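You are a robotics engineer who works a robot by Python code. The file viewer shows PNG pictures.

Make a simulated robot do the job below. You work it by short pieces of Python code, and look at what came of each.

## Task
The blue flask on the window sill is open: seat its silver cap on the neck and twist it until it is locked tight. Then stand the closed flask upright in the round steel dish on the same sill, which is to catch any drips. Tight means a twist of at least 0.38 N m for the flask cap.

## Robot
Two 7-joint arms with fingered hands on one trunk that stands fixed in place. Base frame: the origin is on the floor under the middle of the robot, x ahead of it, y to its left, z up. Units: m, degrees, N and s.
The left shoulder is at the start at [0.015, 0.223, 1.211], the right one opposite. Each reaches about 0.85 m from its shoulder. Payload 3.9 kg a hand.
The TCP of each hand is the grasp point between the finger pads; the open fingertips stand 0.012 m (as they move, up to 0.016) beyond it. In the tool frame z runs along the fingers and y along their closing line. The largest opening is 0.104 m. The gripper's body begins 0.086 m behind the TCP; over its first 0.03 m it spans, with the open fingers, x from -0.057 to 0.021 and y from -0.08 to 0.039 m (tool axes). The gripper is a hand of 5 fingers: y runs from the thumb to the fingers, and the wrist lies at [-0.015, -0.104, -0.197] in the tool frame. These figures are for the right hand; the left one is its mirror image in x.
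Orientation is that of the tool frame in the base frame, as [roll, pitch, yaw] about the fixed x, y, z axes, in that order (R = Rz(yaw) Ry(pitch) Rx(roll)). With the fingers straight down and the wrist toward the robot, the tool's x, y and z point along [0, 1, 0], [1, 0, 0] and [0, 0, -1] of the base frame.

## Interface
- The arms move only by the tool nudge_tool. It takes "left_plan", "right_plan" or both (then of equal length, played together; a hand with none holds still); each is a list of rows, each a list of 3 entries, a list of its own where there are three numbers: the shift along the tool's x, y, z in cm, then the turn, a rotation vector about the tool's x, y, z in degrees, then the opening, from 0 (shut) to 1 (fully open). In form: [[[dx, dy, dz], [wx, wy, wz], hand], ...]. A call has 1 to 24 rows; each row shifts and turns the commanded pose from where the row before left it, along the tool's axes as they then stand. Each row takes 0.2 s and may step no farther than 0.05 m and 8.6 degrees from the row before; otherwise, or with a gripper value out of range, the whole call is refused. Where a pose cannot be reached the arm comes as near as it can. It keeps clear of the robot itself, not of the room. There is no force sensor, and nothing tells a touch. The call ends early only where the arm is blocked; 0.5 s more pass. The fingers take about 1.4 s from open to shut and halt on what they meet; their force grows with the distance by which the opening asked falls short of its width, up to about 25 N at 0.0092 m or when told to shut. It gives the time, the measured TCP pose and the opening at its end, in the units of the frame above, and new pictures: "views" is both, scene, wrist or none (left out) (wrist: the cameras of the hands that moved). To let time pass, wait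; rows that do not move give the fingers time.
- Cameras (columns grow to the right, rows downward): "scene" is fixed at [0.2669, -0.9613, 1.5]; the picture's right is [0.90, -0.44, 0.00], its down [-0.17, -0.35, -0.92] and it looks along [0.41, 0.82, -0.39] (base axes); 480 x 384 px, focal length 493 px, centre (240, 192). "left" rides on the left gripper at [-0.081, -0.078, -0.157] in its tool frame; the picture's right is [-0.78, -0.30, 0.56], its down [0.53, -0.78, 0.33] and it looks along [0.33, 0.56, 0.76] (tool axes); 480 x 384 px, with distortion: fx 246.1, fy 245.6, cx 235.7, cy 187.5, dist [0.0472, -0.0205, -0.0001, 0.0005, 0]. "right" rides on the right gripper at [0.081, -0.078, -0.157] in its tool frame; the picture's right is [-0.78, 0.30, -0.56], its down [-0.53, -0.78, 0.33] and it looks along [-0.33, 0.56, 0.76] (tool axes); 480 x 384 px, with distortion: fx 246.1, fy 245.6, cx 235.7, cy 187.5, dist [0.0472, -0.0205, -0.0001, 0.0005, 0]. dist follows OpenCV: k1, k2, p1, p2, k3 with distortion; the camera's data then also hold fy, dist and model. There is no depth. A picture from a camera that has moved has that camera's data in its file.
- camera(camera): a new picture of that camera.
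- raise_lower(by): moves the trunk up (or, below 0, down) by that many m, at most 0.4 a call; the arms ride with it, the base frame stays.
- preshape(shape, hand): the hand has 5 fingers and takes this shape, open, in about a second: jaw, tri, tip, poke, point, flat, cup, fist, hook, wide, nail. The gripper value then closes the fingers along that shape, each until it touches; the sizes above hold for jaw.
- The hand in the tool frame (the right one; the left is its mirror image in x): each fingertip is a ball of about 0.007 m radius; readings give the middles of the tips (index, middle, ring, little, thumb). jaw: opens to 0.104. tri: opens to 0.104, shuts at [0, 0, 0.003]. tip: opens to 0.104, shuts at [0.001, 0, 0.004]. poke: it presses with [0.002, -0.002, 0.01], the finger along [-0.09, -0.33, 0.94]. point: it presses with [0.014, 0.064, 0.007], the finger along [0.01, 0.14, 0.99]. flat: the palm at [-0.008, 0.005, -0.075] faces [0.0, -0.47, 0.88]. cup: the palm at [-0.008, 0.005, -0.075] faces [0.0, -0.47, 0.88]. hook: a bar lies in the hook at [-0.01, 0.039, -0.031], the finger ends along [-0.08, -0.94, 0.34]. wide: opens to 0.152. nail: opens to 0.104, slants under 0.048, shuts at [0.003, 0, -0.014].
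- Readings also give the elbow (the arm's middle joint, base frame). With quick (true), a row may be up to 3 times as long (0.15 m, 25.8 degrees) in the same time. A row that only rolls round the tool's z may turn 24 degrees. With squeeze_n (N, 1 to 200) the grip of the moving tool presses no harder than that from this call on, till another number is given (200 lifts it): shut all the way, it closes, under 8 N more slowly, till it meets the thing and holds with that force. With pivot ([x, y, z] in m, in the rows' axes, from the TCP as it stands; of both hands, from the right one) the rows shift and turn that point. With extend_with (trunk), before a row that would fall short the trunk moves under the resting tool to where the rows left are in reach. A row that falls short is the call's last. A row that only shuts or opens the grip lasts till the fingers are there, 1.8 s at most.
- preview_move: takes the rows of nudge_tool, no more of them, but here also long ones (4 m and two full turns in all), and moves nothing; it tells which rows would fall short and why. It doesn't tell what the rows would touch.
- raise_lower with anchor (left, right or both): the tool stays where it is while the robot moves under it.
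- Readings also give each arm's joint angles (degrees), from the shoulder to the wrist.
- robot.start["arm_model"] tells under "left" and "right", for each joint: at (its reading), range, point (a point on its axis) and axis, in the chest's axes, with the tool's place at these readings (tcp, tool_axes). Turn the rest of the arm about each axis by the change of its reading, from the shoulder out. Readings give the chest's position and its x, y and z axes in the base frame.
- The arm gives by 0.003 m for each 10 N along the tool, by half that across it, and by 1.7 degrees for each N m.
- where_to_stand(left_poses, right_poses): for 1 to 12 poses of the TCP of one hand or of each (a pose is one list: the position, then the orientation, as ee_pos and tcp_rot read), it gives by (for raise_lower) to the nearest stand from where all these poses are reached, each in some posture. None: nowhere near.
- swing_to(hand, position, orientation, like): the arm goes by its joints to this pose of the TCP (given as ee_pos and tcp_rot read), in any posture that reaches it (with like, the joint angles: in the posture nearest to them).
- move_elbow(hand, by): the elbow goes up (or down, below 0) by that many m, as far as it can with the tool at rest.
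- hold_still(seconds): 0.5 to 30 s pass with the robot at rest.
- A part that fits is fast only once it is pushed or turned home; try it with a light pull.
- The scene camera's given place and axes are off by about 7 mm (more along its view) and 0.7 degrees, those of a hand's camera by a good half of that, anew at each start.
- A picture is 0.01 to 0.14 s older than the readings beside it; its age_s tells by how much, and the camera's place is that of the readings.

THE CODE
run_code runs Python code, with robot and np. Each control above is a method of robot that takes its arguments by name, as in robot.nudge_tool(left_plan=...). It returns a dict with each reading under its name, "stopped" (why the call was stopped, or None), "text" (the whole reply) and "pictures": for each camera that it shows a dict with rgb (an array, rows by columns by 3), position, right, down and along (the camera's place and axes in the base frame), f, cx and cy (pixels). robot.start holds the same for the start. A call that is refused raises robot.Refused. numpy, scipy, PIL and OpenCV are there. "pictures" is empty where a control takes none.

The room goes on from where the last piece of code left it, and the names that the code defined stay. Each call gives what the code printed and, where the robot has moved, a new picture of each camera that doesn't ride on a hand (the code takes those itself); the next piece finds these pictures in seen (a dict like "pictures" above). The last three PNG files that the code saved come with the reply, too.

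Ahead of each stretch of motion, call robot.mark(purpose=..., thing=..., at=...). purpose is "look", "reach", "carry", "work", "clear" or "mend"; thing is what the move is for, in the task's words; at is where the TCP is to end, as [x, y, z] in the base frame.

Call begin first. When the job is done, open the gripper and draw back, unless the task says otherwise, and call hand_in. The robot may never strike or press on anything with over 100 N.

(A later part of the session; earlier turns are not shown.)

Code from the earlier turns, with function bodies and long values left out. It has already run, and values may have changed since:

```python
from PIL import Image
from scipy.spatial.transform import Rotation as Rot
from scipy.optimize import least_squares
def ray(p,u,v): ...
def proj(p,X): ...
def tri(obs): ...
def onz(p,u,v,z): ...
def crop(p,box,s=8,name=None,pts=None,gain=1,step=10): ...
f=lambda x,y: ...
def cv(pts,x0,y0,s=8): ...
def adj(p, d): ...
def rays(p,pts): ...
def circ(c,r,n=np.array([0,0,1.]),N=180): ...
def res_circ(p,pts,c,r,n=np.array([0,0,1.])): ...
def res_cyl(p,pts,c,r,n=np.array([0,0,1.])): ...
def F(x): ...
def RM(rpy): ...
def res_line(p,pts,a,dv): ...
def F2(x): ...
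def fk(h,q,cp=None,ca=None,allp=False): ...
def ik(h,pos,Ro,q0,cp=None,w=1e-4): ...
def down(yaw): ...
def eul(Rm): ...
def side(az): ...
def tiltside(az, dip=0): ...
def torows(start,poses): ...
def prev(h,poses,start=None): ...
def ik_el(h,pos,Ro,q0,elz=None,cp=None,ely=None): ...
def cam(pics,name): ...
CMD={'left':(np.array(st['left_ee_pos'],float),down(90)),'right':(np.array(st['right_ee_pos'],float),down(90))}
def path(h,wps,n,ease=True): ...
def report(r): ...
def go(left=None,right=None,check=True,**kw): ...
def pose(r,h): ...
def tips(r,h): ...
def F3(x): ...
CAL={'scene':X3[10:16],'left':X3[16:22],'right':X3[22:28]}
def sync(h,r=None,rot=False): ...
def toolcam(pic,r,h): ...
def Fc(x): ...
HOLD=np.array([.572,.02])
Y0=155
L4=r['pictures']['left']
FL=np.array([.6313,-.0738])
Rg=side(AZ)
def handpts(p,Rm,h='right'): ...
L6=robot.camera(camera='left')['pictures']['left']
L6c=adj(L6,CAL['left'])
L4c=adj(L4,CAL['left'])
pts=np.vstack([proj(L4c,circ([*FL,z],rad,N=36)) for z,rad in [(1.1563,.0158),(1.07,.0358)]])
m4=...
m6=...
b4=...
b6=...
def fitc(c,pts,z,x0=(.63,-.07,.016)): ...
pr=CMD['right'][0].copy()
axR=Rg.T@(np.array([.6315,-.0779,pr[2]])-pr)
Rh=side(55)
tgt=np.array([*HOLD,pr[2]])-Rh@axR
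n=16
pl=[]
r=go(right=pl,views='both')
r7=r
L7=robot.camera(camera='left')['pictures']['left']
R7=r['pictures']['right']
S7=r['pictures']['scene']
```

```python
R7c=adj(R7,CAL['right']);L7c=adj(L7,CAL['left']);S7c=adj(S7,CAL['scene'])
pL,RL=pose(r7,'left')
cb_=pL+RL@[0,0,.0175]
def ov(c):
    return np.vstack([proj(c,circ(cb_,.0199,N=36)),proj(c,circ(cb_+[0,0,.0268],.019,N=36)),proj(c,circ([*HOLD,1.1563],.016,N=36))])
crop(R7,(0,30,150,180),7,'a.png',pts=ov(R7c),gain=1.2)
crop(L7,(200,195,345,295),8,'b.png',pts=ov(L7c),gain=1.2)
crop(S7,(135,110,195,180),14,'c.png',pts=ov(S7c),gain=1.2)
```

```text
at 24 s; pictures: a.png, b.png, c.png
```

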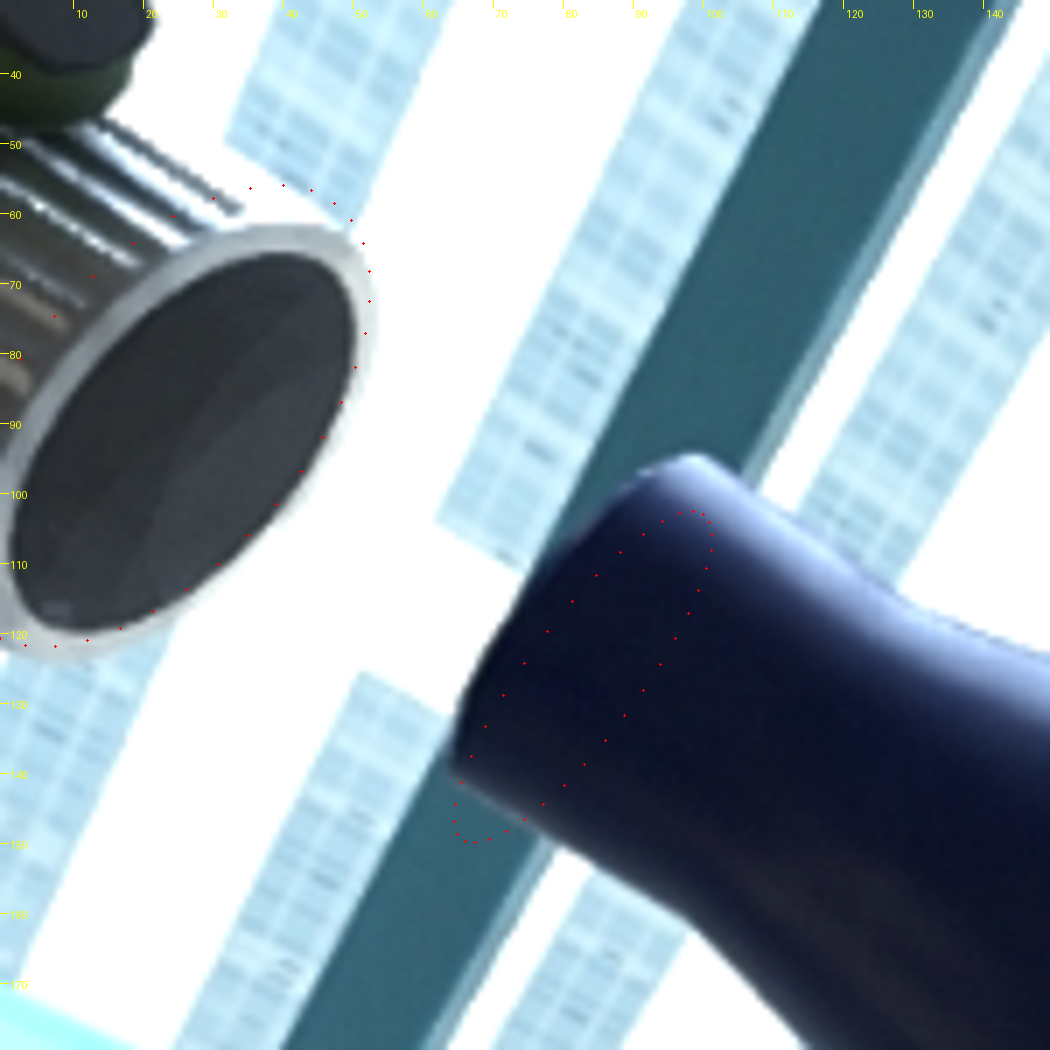

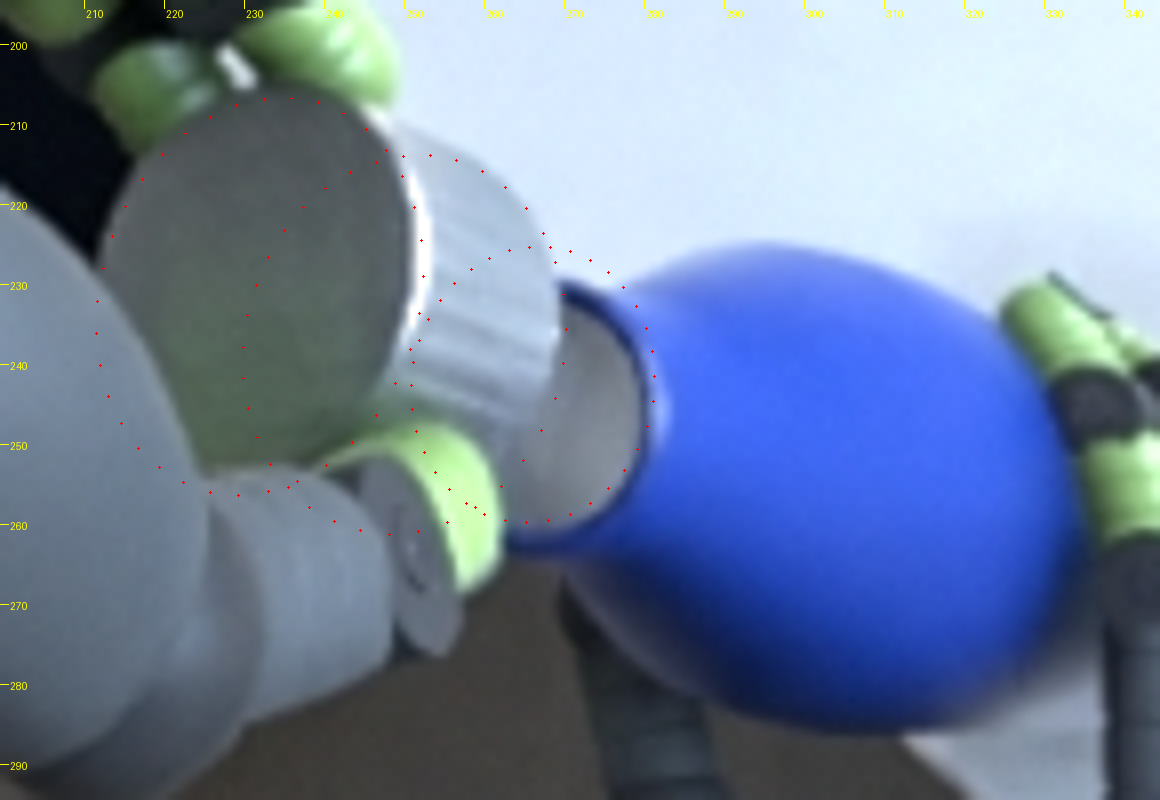

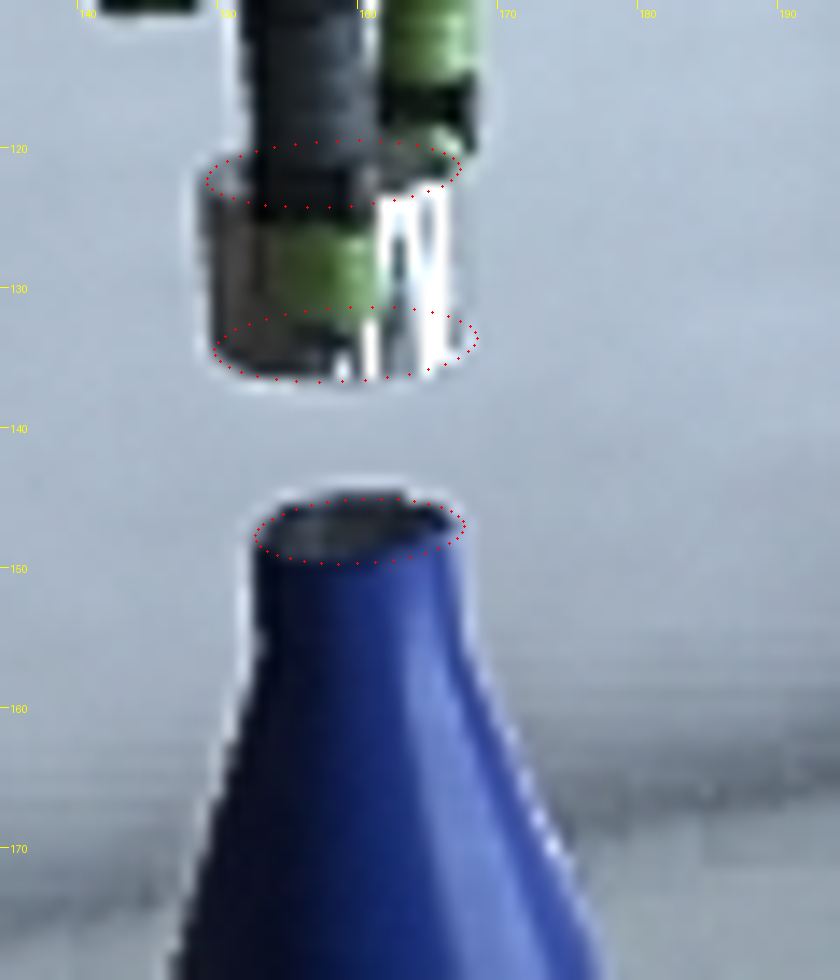

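```python
A=dict(
 Rin=cv([(10,540),(30,460),(100,355),(190,280),(285,252),(335,272),(356,330),(340,410),(280,505),(190,590),(85,633),(30,612)],0,30,7),
 Rout=cv([(0,472),(70,340),(180,252),(280,224),(350,240),(377,310),(350,430),(270,545),(160,630),(60,660),(10,650)],0,30,7),
 Rm=cv([(452,760),(470,675),(530,580),(600,505),(660,462),(695,453)],0,30,7),
 Rn=cv([(470,785),(580,853),(680,915),(740,478),(820,538),(890,588)],0,30,7),
 Rb=cv([(450,613),(500,643),(720,757),(800,803),(640,426),(700,472)],0,0,2.5),
 Rbot=cv([(850,845),(890,852)],0,0,2.5),
 Lt=cv([(100,262),(135,165),(200,103),(280,84),(350,105),(405,165),(425,250),(405,345),(370,405)],200,195),
 Lb=cv([(470,150),(530,205),(560,290),(545,380)],200,195),
 Lm=cv([(565,280),(620,298),(660,350),(668,410),(640,490),(590,540),(540,556),(510,552)],200,195),
 Sm=cv([(252,540),(370,492),(462,525),(350,565)],135,110,14),
 Sn=cv([(255,620),(462,600)],135,110,14),
 Sc=cv([(201,200),(212,340)],135,110,14),
 Sb=cv([(330,382),(250,373)],135,110,14))
def nv(a,b): v=np.array([a,b,1.]);return v/np.linalg.norm(v)
def G(x):
    m=x[0:3];nf=nv(*x[3:5]);c=x[5:8];nc=nv(*x[8:10]);rn,rc,ri,hc=x[10:14]
    Rr=adj(R7c,x[14:20]);Ll=adj(L7c,x[20:26]);Ss=adj(S7c,x[26:32])
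    out=[res_circ(Rr,A['Rin'],c,ri,nc),res_circ(Rr,A['Rout'],c,rc-.0004,nc),res_circ(Rr,A['Rm'],m,rn-.0003,nf),res_cyl(Rr,A['Rn'],m,rn,nf),.6*res_cyl(Rr,A['Rb'],m,.0356,nf),.5*res_circ(Rr,A['Rbot'],m-.249*nf,.035,nf),
     res_circ(Ll,A['Lt'],c+hc*nc,rc-.0008,nc),res_circ(Ll,A['Lb'],c,rc,nc),res_circ(Ll,A['Lm'],m,rn,nf),
     res_circ(Ss,A['Sm'],m,rn,nf),res_cyl(Ss,A['Sn'],m,rn,nf),res_cyl(Ss,A['Sc'],c,rc,nc),res_circ(Ss,A['Sb'],c,rc,nc)]
    sg=np.array([.0012]*3+[.003]*3)
    out+=[x[14:20]/sg*.5,x[20:26]/sg*.5,x[26:32]/sg*.7,x[8:10]/.03*.5,x[3:5]/.03*.5,[(hc-.0268)/.001*.5,(rn-.0158)/.0004*.5]]
    return np.concatenate(out)
s=least_squares(G,np.r_[*HOLD,1.1563,0,0,cb_,0,0,.0158,.0199,.0175,.0268,np.zeros(18)],x_scale=.01);Z=s.x
print('mouth',Z[:3],'tilt deg',np.degrees(Z[3:5]),'cap bottom',Z[5:8],np.degrees(Z[8:10]),Z[10:14]);print(Z[14:].reshape(3,6));print(np.round(s.fun,1))
cov=np.linalg.inv(s.jac.T@s.jac)*.25;print(np.sqrt(np.diag(cov))[:14])
print('cap in tool',RL.T@(Z[5:8]-pL))
```

```text
mouth [0.5717 0.016  1.1587] tilt deg [-0.0523 -1.2631] cap bottom [0.5735 0.022  1.1863] [ 0.3701 -0.0316] [0.0159 0.0201 0.0169 0.0262]
[[ 0.0004  0.0006 -0.001  -0.0001 -0.0005  0.0002]
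 [ 0.0003 -0.0008 -0.0001  0.0006  0.0007  0.0001]
 [ 0.0002 -0.0001  0.      0.0005  0.0012  0.    ]]
[-0.3 -0.  -0.   0.  -0.   0.2  0.2  0.2 -0.3 -0.2  0.3 -0.1 -0.7  1.
  0.4 -0.7 -0.1 -0.2  0.2  0.2 -0.1 -0.1  0.3 -0.5  0.2  0.2 -0.  -0.2
  0.2 -0.   0.2  0.4  0.3 -0.1 -0.2 -0.5  0.  -1.4 -1.1 -0.3 -0.3  1.6
  0.3 -0.2  0.4  0.3 -0.4 -0.5 -0.   0.3  0.1  0.1  0.3  0.1  0.2 -0.4
 -0.7  0.3  0.5  0.1 -0.6 -0.3  0.2  0.1  0.1  0.1  0.1  0.2  0.2 -0.2
 -0.1 -0.2  0.  -0.1  0.2  0.2 -0.4 -0.  -0.1  0.   0.1 -0.3 -0.   0.1
  0.1  0.   0.1 -0.   0.   0.1  0.3  0.   0.1 -0.  -0.  -0.4 -0.3  0.2]
[0.001  0.001  0.001  0.0073 0.0055 0.0009 0.0011 0.001  0.0052 0.0053
 0.0001 0.0001 0.0002 0.0005]
cap in tool [-0.0005  0.0027  0.0177]
at 24 s; pictures: none, as the robot has not moved
```

```python
sync('right');sync('left')
nf=nv(*Z[3:5]);bot=Z[:3]-.249*nf
dR=Rot.from_rotvec([-1.1,0,0],degrees=True).as_matrix()
pr,Rr=CMD['right']
pr2=bot+dR@(pr-bot)+[0,0,-.0015];Rr2=dR@Rr
mouth=bot+dR@(Z[:3]-bot)+[0,0,-.0015];print(mouth)
pl2=CMD['left'][0]+(mouth+[0,0,.006]-Z[5:8])
robot.mark(purpose='carry',thing='silver cap',at=list(pl2))
r=go(left=path('left',[(pl2,down(Y0),0)],5),right=path('right',[(pr2,Rr2,0)],5),views='both');r8=r
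R8=r['pictures']['right'];L8=r['pictures']['left'];S8=r['pictures']['scene']
R8c=adj(adj(R8,CAL['right']),Z[14:20]);L8c=adj(adj(L8,CAL['left']),Z[20:26]);S8c=adj(adj(S8,CAL['scene']),Z[26:32])
cb_=mouth+[0,0,.006]
def ov(c):
    return np.vstack([proj(c,circ(cb_,.0199,N=36)),proj(c,circ(cb_+[0,0,.0262],.0193,N=36)),proj(c,circ(mouth,.0159,N=36))])
crop(R8,(10,50,150,190),7,'a.png',pts=ov(R8c),gain=1.2)
crop(L8,(200,195,345,295),8,'b.png',pts=ov(L8c),gain=1.2)
crop(S8,(135,115,195,175),14,'c.png',pts=ov(S8c),gain=1.2)
```

```text
[0.5717 0.0207 1.1572]
stopped None clock 25.9
left [0.5694 0.0184 1.18  ] [-180.0, 0.0, 155.0] w 0.0309 dpos mm [-0.7 -0.1 -1. ] drot [-0.  0.  0.] q [111.1, -8.3, -92.8, 43.5, 72.1, -115.0, 106.7] elbow [0.3169, 0.1579, 1.3225]
right [0.5742 0.0328 1.0398] [135.0, -88.9, 100.1] w 0.066 dpos mm [-1.   1.6  0.1] drot [ 0.02 -0.19  0.1 ] q [79.1, 24.9, -108.8, 101.3, -26.3, -65.0, -158.3] elbow [0.3087, -0.3441, 1.1415]
chest [-0.0222, 0.0, 1.2101] [-0.325, 0.066]
at 26 s; pictures: scene, a.png, b.png, c.png
```

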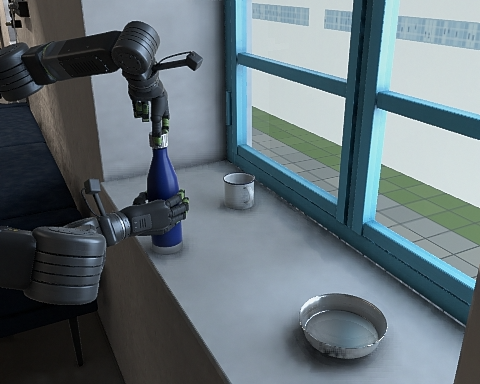

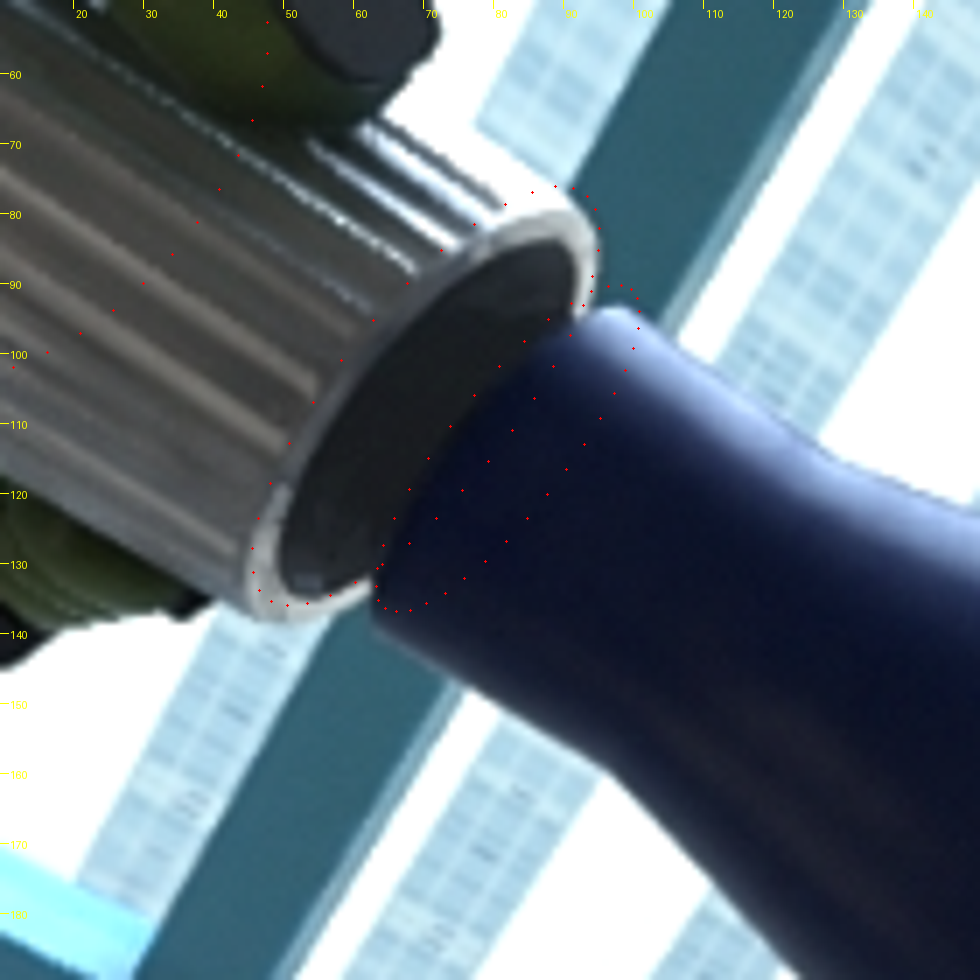

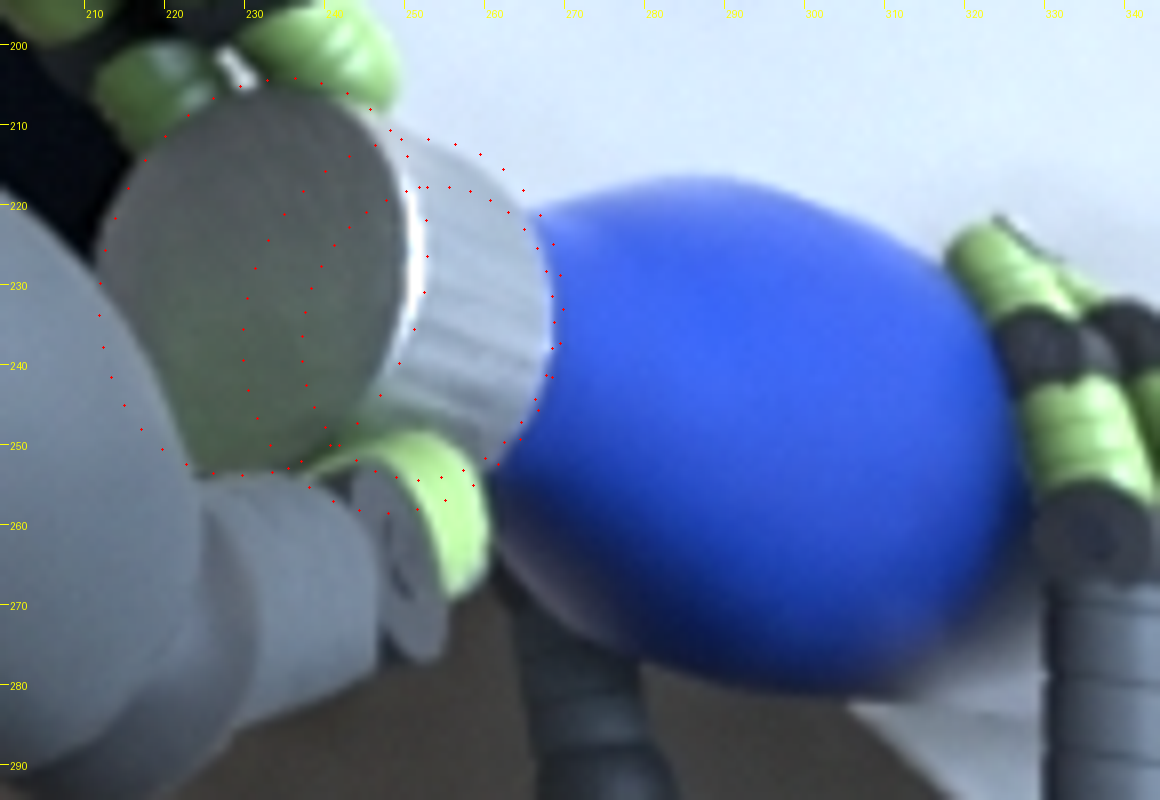

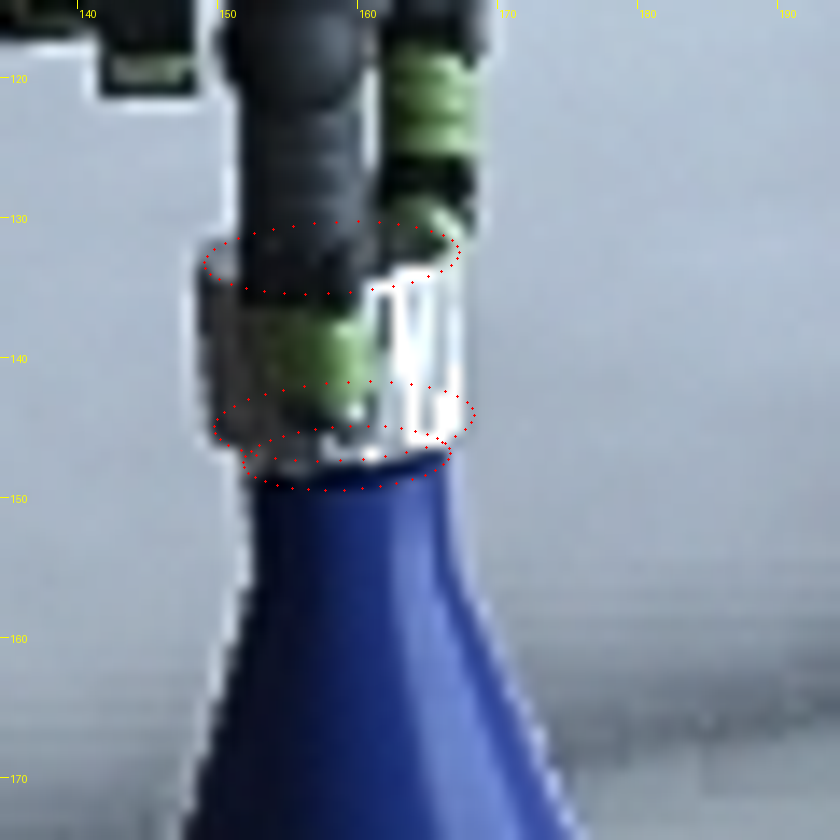

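```python
B=dict(Rin=cv([(277,555),(295,485),(350,400),(430,305),(500,254),(548,238),(573,262),(574,305),(345,592),(305,597)],10,50,7),
 Rout=cv([(243,570),(265,615),(300,622),(350,603),(597,265),(582,218),(545,208),(490,228)],10,50,7),
 Rcs=cv([(10,485),(120,545),(220,598)],10,50,7),
 Rm=cv([(372,615),(378,570),(420,485),(500,378),(570,322),(615,307)],10,50,7),
 Rn=cv([(390,642),(500,708),(600,768),(660,332),(740,392),(810,442)],10,50,7),
 Sn=cv([(251,530),(452,520)],135,115,14),Sc=cv([(198,280),(208,420),(464,300),(472,410)],135,115,14))
def G2(x):
    m=x[:3];c=x[3:6];nf=nv(0,-.003);nc=nv(.005,0);rn,rc,ri,hc=Z[10:14]
    return np.r_[res_circ(R8c,B['Rin'],c,ri),res_circ(R8c,B['Rout'],c,rc-.0004),res_cyl(R8c,B['Rcs'],c,rc,nc),res_circ(R8c,B['Rm'],m,rn-.0003),res_cyl(R8c,B['Rn'],m,rn,nf),res_cyl(S8c,B['Sn'],m,rn-.001),res_cyl(S8c,B['Sc'],c,rc-.0005)]
s=least_squares(G2,np.r_[mouth,cb_],x_scale=.01);print(s.x,'cap-mouth mm',(s.x[3:]-s.x[:3])*1e3,np.round(s.fun,1));Z8=s.x
```

```text
[0.5712 0.0224 1.1569 0.5704 0.0218 1.1624] cap-mouth mm [-0.8888 -0.6347  5.5034] [ 0.   0.2 -0.4 -0.1 -0.2  0.3  0.2  0.5  0.7  0.1  1.  -0.5 -0.2  0.1
  0.4 -0.   0.4  0.8  0.9  0.5 -0.1 -0.1 -0.3 -0.2  0.3  0.1  0.4  0.4
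  0.4  0.4  0.3  0.  -0.  -0.1  0.6 -0.3 -0.2  0.7  0.8]
at 26 s; pictures: none, as the robot has not moved
```

```python
sync('left');sync('right')
p=CMD['left'][0].copy()
t=p+[.0007,.0005,-.020]
robot.mark(purpose='work',thing='silver cap',at=list(t))
pl=[(p+[.0007,.0005,dz],down(Y0),0) for dz in [-.002,-.005,-.008,-.012,-.016,-.020]]
r=go(left=pl,views='both');r9=r
def shots(r,tag=''):
    pics=dict(r['pictures'])
    for c in ['right','left','scene']:
        if c not in pics: pics[c]=robot.camera(camera=c)['pictures'][c]
    crop(pics['right'],(10,40,190,220),5,'a.png',gain=1.4)
    crop(pics['left'],(190,175,345,295),7,'b.png',gain=1.2)
    crop(pics['scene'],(125,110,205,190),10,'c.png',gain=1.2)
    return pics
Q9=shots(r);print(r['left_fingertips'])
```

```text
stopped None clock 27.6
left [0.5726 0.0201 1.1657] [179.9, 0.1, 155.1] w 0.0309 dpos mm [2.5 1.2 5.7] drot [ 0.05 -0.13  0.1 ] q [109.5, -7.2, -92.8, 46.0, 71.3, -114.4, 108.6] elbow [0.3218, 0.1624, 1.3103]
right [0.574  0.0333 1.0396] [148.7, -89.1, 86.3] w 0.0661 dpos mm [-0.2  0.5 -0.2] drot [ 0.2   0.06 -0.  ] q [79.0, 24.9, -108.7, 101.1, -26.2, -64.8, -158.1] elbow [0.3087, -0.3441, 1.1415]
chest [-0.0235, -0.0009, 1.2092] [-0.325, 0.066]
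[[-0.0086, 0.0221, 0.0033], [0.009, 0.0225, 0.0029], [0.0249, -0.0045, -0.066], [0.037, -0.0048, -0.071], [0.0002, -0.0226, 0.0031]]
at 28 s; pictures: scene, a.png, b.png, c.png
```

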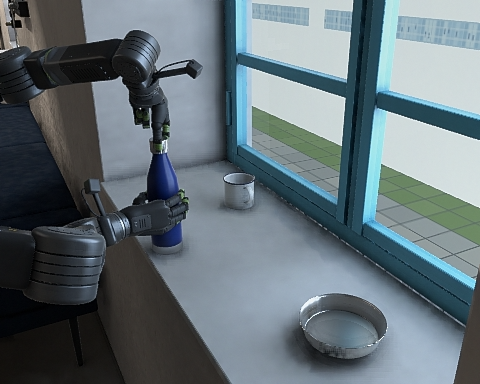

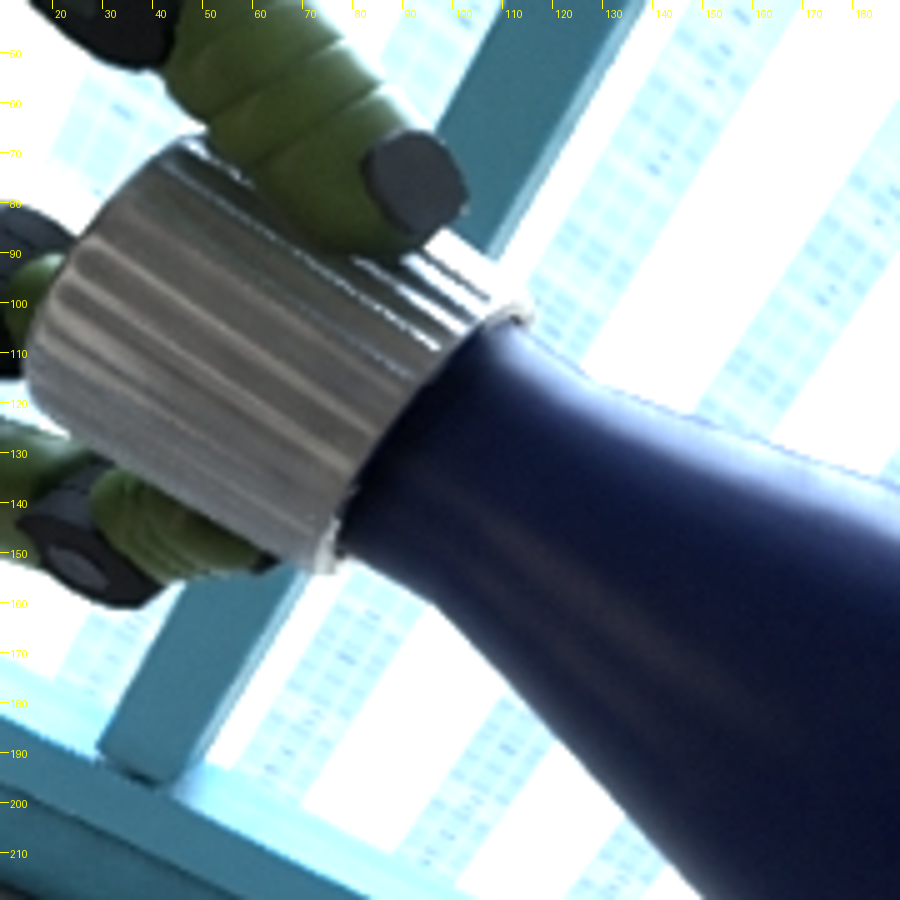

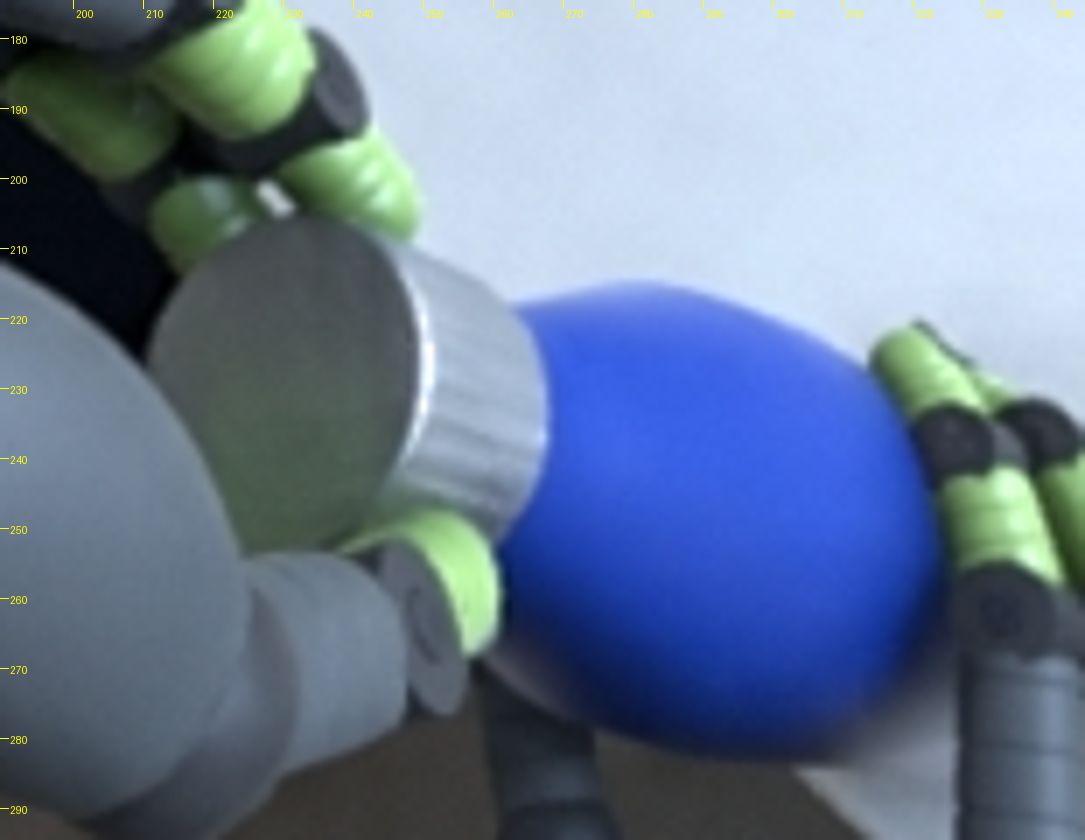

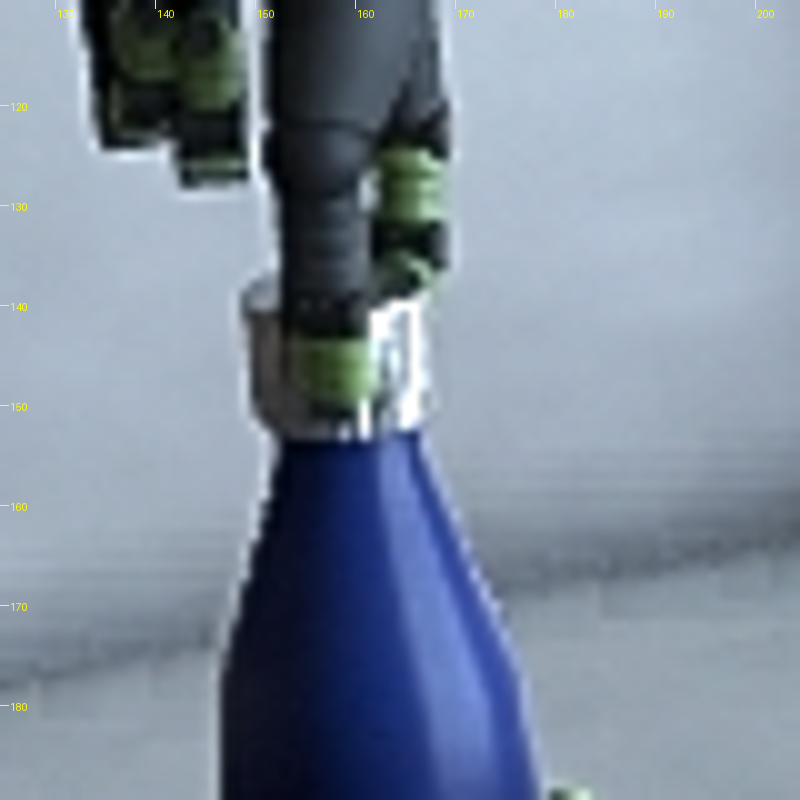

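```python
PIV=np.array([0,.0012,0])
def yaw_of(Rm): return np.degrees(np.arctan2(Rm[1,0],Rm[0,0]))
def twist(y1,dz,g,n,g0=None,ease=.35):
    p,Rm=CMD['left'];y0=yaw_of(Rm);c=p+Rm@PIV;out=[]
    for i in range(1,n+1):
        t=i/n;t=(1-ease)*t+ease*t*t*(3-2*t)
        Rq=down(y0+(y1-y0)*t);out.append((c+[0,0,dz*t]-Rq@PIV,Rq,g))
    return out
def capheight(pic):
    pass
robot.mark(purpose='work',thing='silver cap',at=list(CMD['left'][0]))
r=go(left=twist(75,.001,0,11),views='both');r10=r
Q10=shots(r);print(r['left_fingertips'])
```

```text
stopped None clock 30.3
left [0.5691 0.0207 1.1656] [179.8, -0.2, 75.1] w 0.0296 dpos mm [-0.3  0.4  4.6] drot [ 0.14 -0.24  0.1 ] q [106.6, 19.7, -84.3, 80.6, 75.2, -77.7, 47.9] elbow [0.3212, 0.3176, 1.2899]
right [0.5753 0.0336 1.0406] [145.6, -88.6, 89.4] w 0.0668 dpos mm [1.1 0.8 0.8] drot [-0.3   0.01 -0.  ] q [79.6, 25.1, -108.6, 101.8, -25.6, -65.0, -158.8] elbow [0.3136, -0.3464, 1.1381]
chest [-0.0208, 0.0012, 1.2049] [-0.325, 0.066]
[[-0.009, 0.0213, 0.003], [0.0075, 0.0229, 0.0029], [0.0249, -0.0045, -0.066], [0.037, -0.0048, -0.071], [0.0002, -0.0226, 0.0031]]
at 30 s; pictures: scene, a.png, b.png, c.png
```

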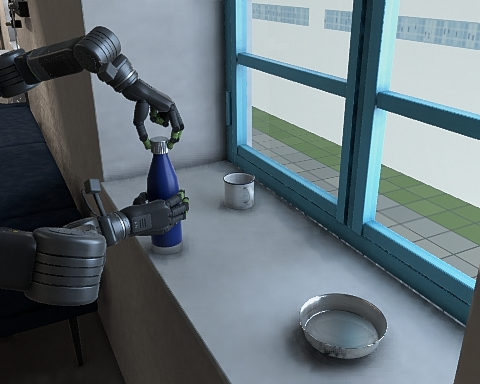

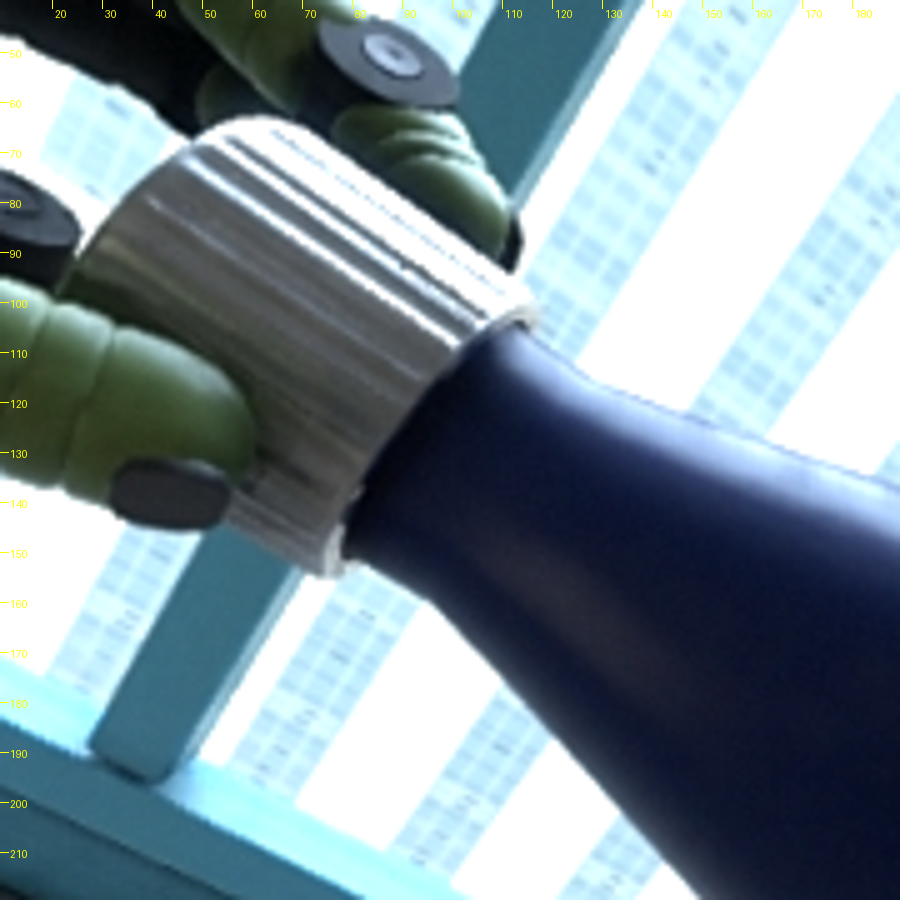

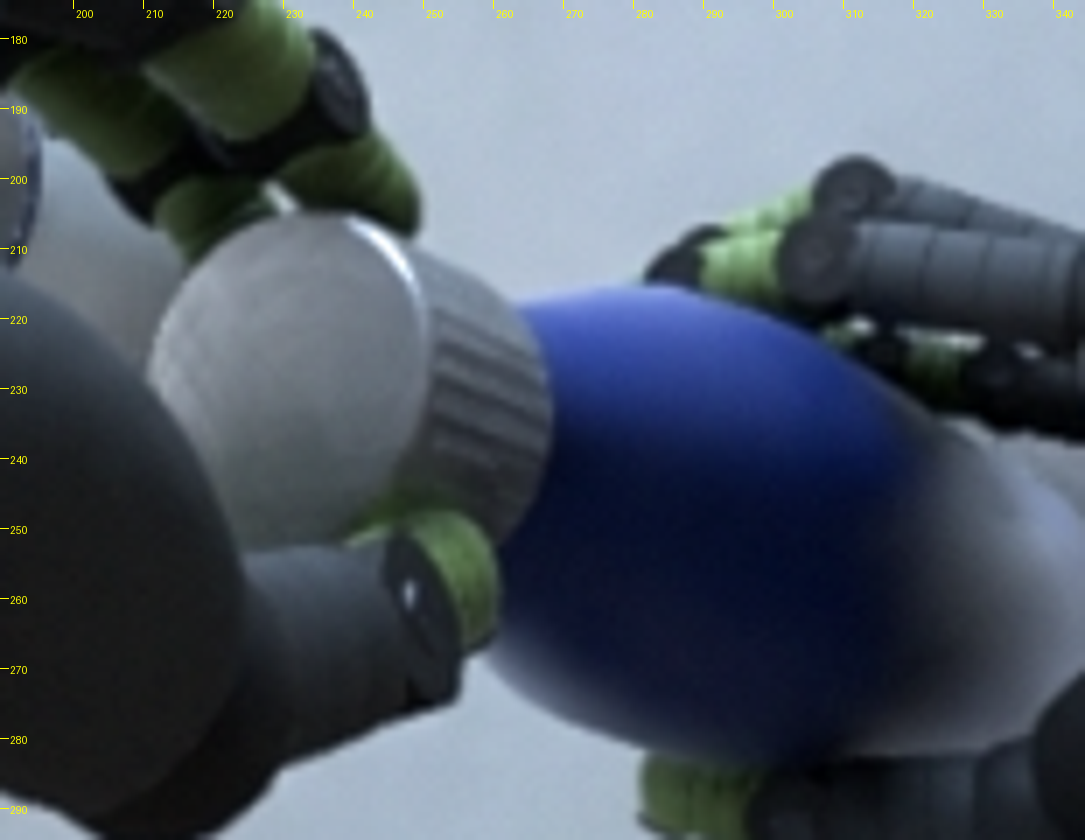

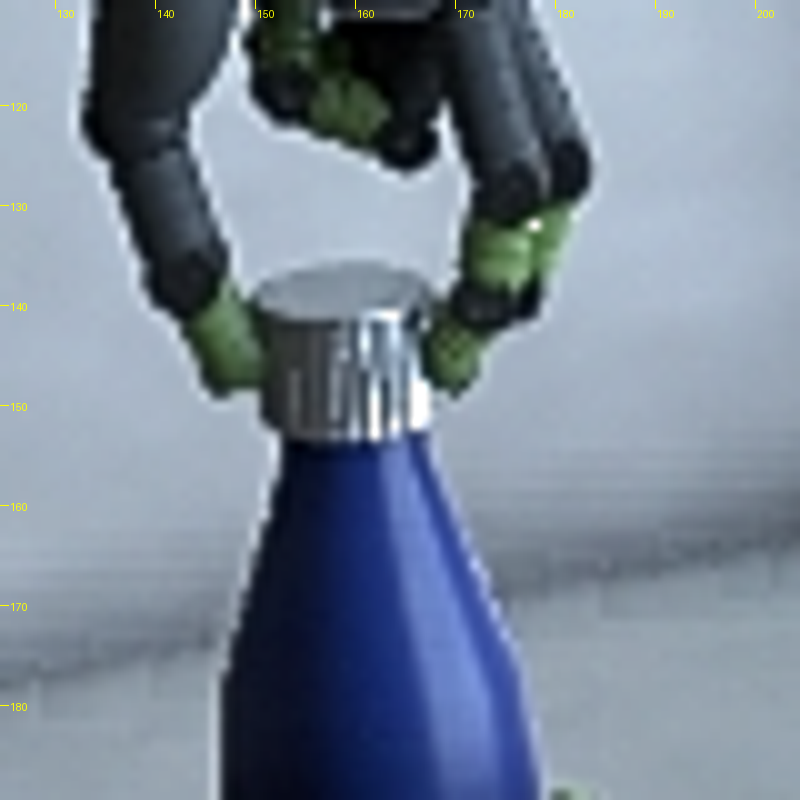

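```python
robot.mark(purpose='work',thing='silver cap',at=list(CMD['left'][0]))
r=go(left=twist(-5,0,0,11),views='both');r11=r
Q11=shots(r);print(r['left_fingertips'])
```

```text
stopped None clock 33.0
left [0.5704 0.0219 1.1642] [179.7, -0.1, -4.8] w 0.0293 dpos mm [-0.3  0.7  3.2] drot [-0.31 -0.07  0.2 ] q [97.6, 8.8, -65.7, 41.2, 107.7, -92.3, -56.9] elbow [0.3409, 0.2544, 1.2576]
right [0.5754 0.0331 1.0406] [162.5, -89.1, 72.4] w 0.0662 dpos mm [1.2 0.3 0.8] drot [ 0.24  0.27 -0.1 ] q [78.8, 24.9, -108.8, 101.0, -26.2, -64.8, -158.0] elbow [0.3139, -0.3429, 1.1402]
chest [-0.0229, -0.0002, 1.2117] [-0.32, 0.071]
[[-0.009, 0.0213, 0.003], [0.0092, 0.0222, 0.0028], [0.0249, -0.0045, -0.066], [0.037, -0.0048, -0.071], [-0.0022, -0.0229, 0.0033]]
at 33 s; pictures: scene, a.png, b.png, c.png
```

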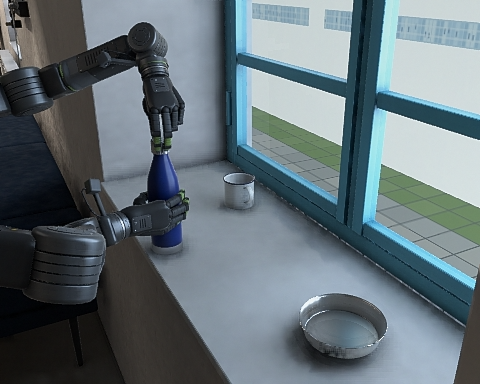

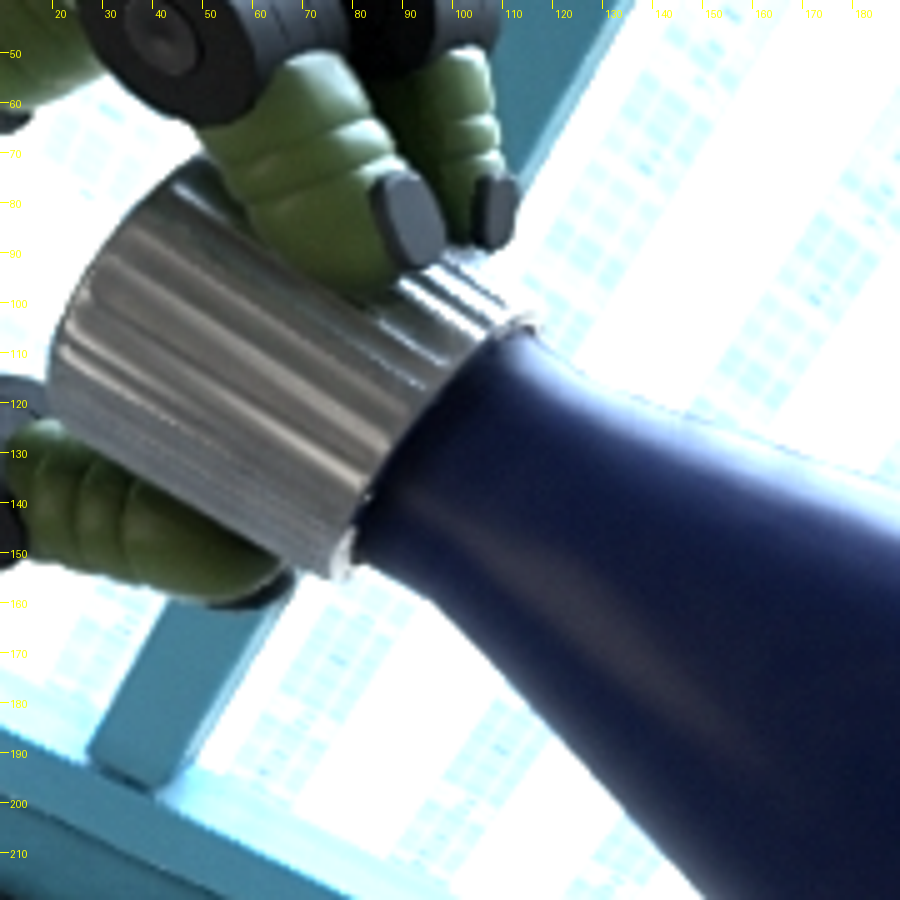

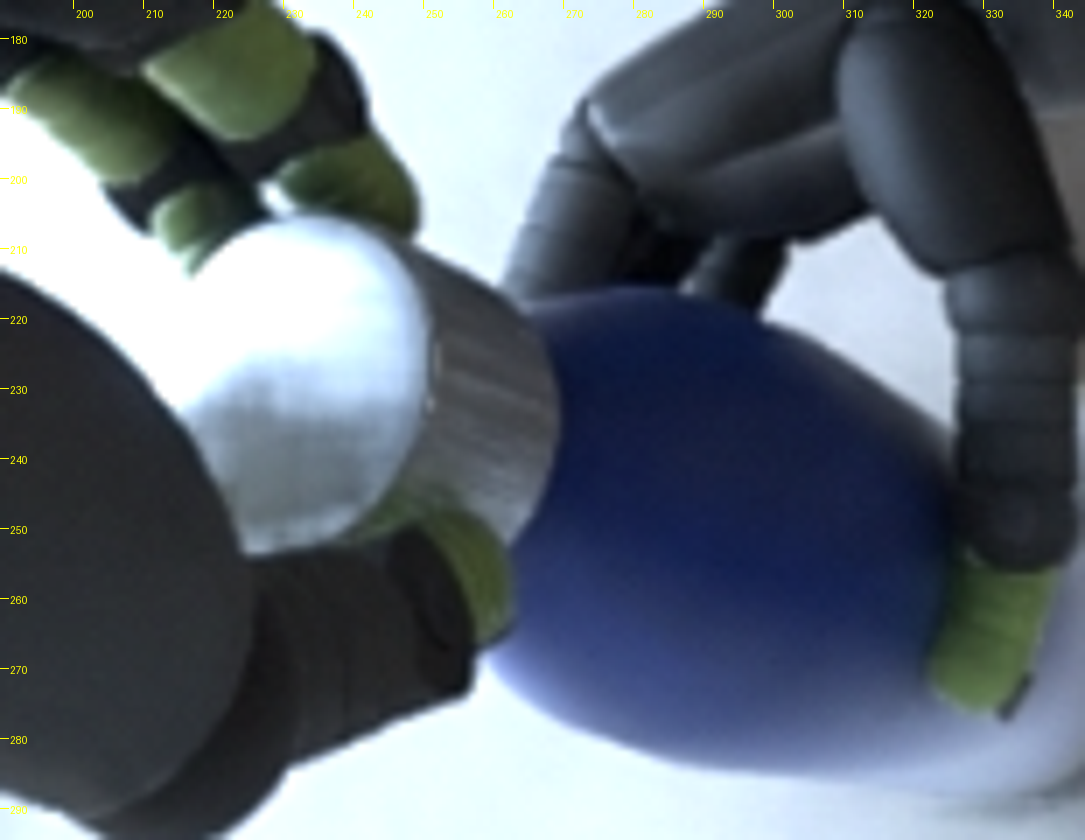

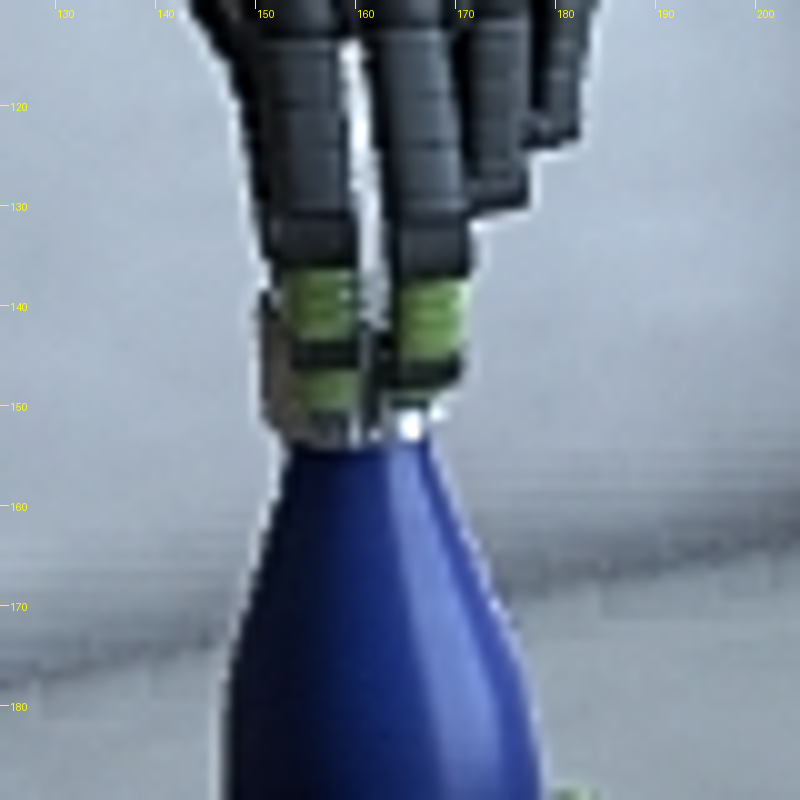

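```python
_tr=torows
def torows(start,poses):
    return [[[round(v,6)+0. for v in a],[round(v,6)+0. for v in b],g] for a,b,g in _tr(start,poses)]
def regrip(y1,dz,n=11,gopen=.56):
    p,Rm=CMD['left'];y0=yaw_of(Rm);c=p+Rm@PIV
    out=[(p,Rm,gopen)]
    for i in range(1,n+1):
        t=i/n;t=.5*t+.5*t*t*(3-2*t)
        out.append((p,down(y0+(y1-y0)*t),gopen))
    p2=c+[0,0,dz]-down(y1)@PIV
    out+=[(p2,down(y1),gopen-.08),(p2,down(y1),0)]
    return out
robot.mark(purpose='work',thing='silver cap',at=list(CMD['left'][0]))
r=go(left=regrip(155,.002),views='both');r12=r
Q12=shots(r);print(r['left_fingertips'])
```

```text
stopped None clock 38.1
left [0.57   0.0195 1.164 ] [-179.8, 0.0, 155.0] w 0.0322 dpos mm [-0.1  0.6  1. ] drot [-0.18  0.08  0.  ] q [109.0, -6.9, -93.0, 46.9, 71.8, -114.2, 109.4] elbow [0.3224, 0.1653, 1.3138]
right [0.5744 0.0306 1.0391] [146.5, -88.9, 88.5] w 0.0661 dpos mm [ 0.2 -2.2 -0.7] drot [ 0.    0.03 -0.  ] q [78.5, 24.8, -108.9, 100.8, -26.7, -64.8, -157.9] elbow [0.3122, -0.3438, 1.1402]
chest [-0.0223, -0.0011, 1.2126] [-0.326, 0.066]
[[-0.0093, 0.0241, 0.0028], [0.009, 0.0247, 0.0037], [0.0254, -0.0071, -0.058], [0.0361, -0.0078, -0.0647], [-0.0012, -0.0207, 0.0034]]
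at 38 s; pictures: scene, a.png, b.png, c.png
```

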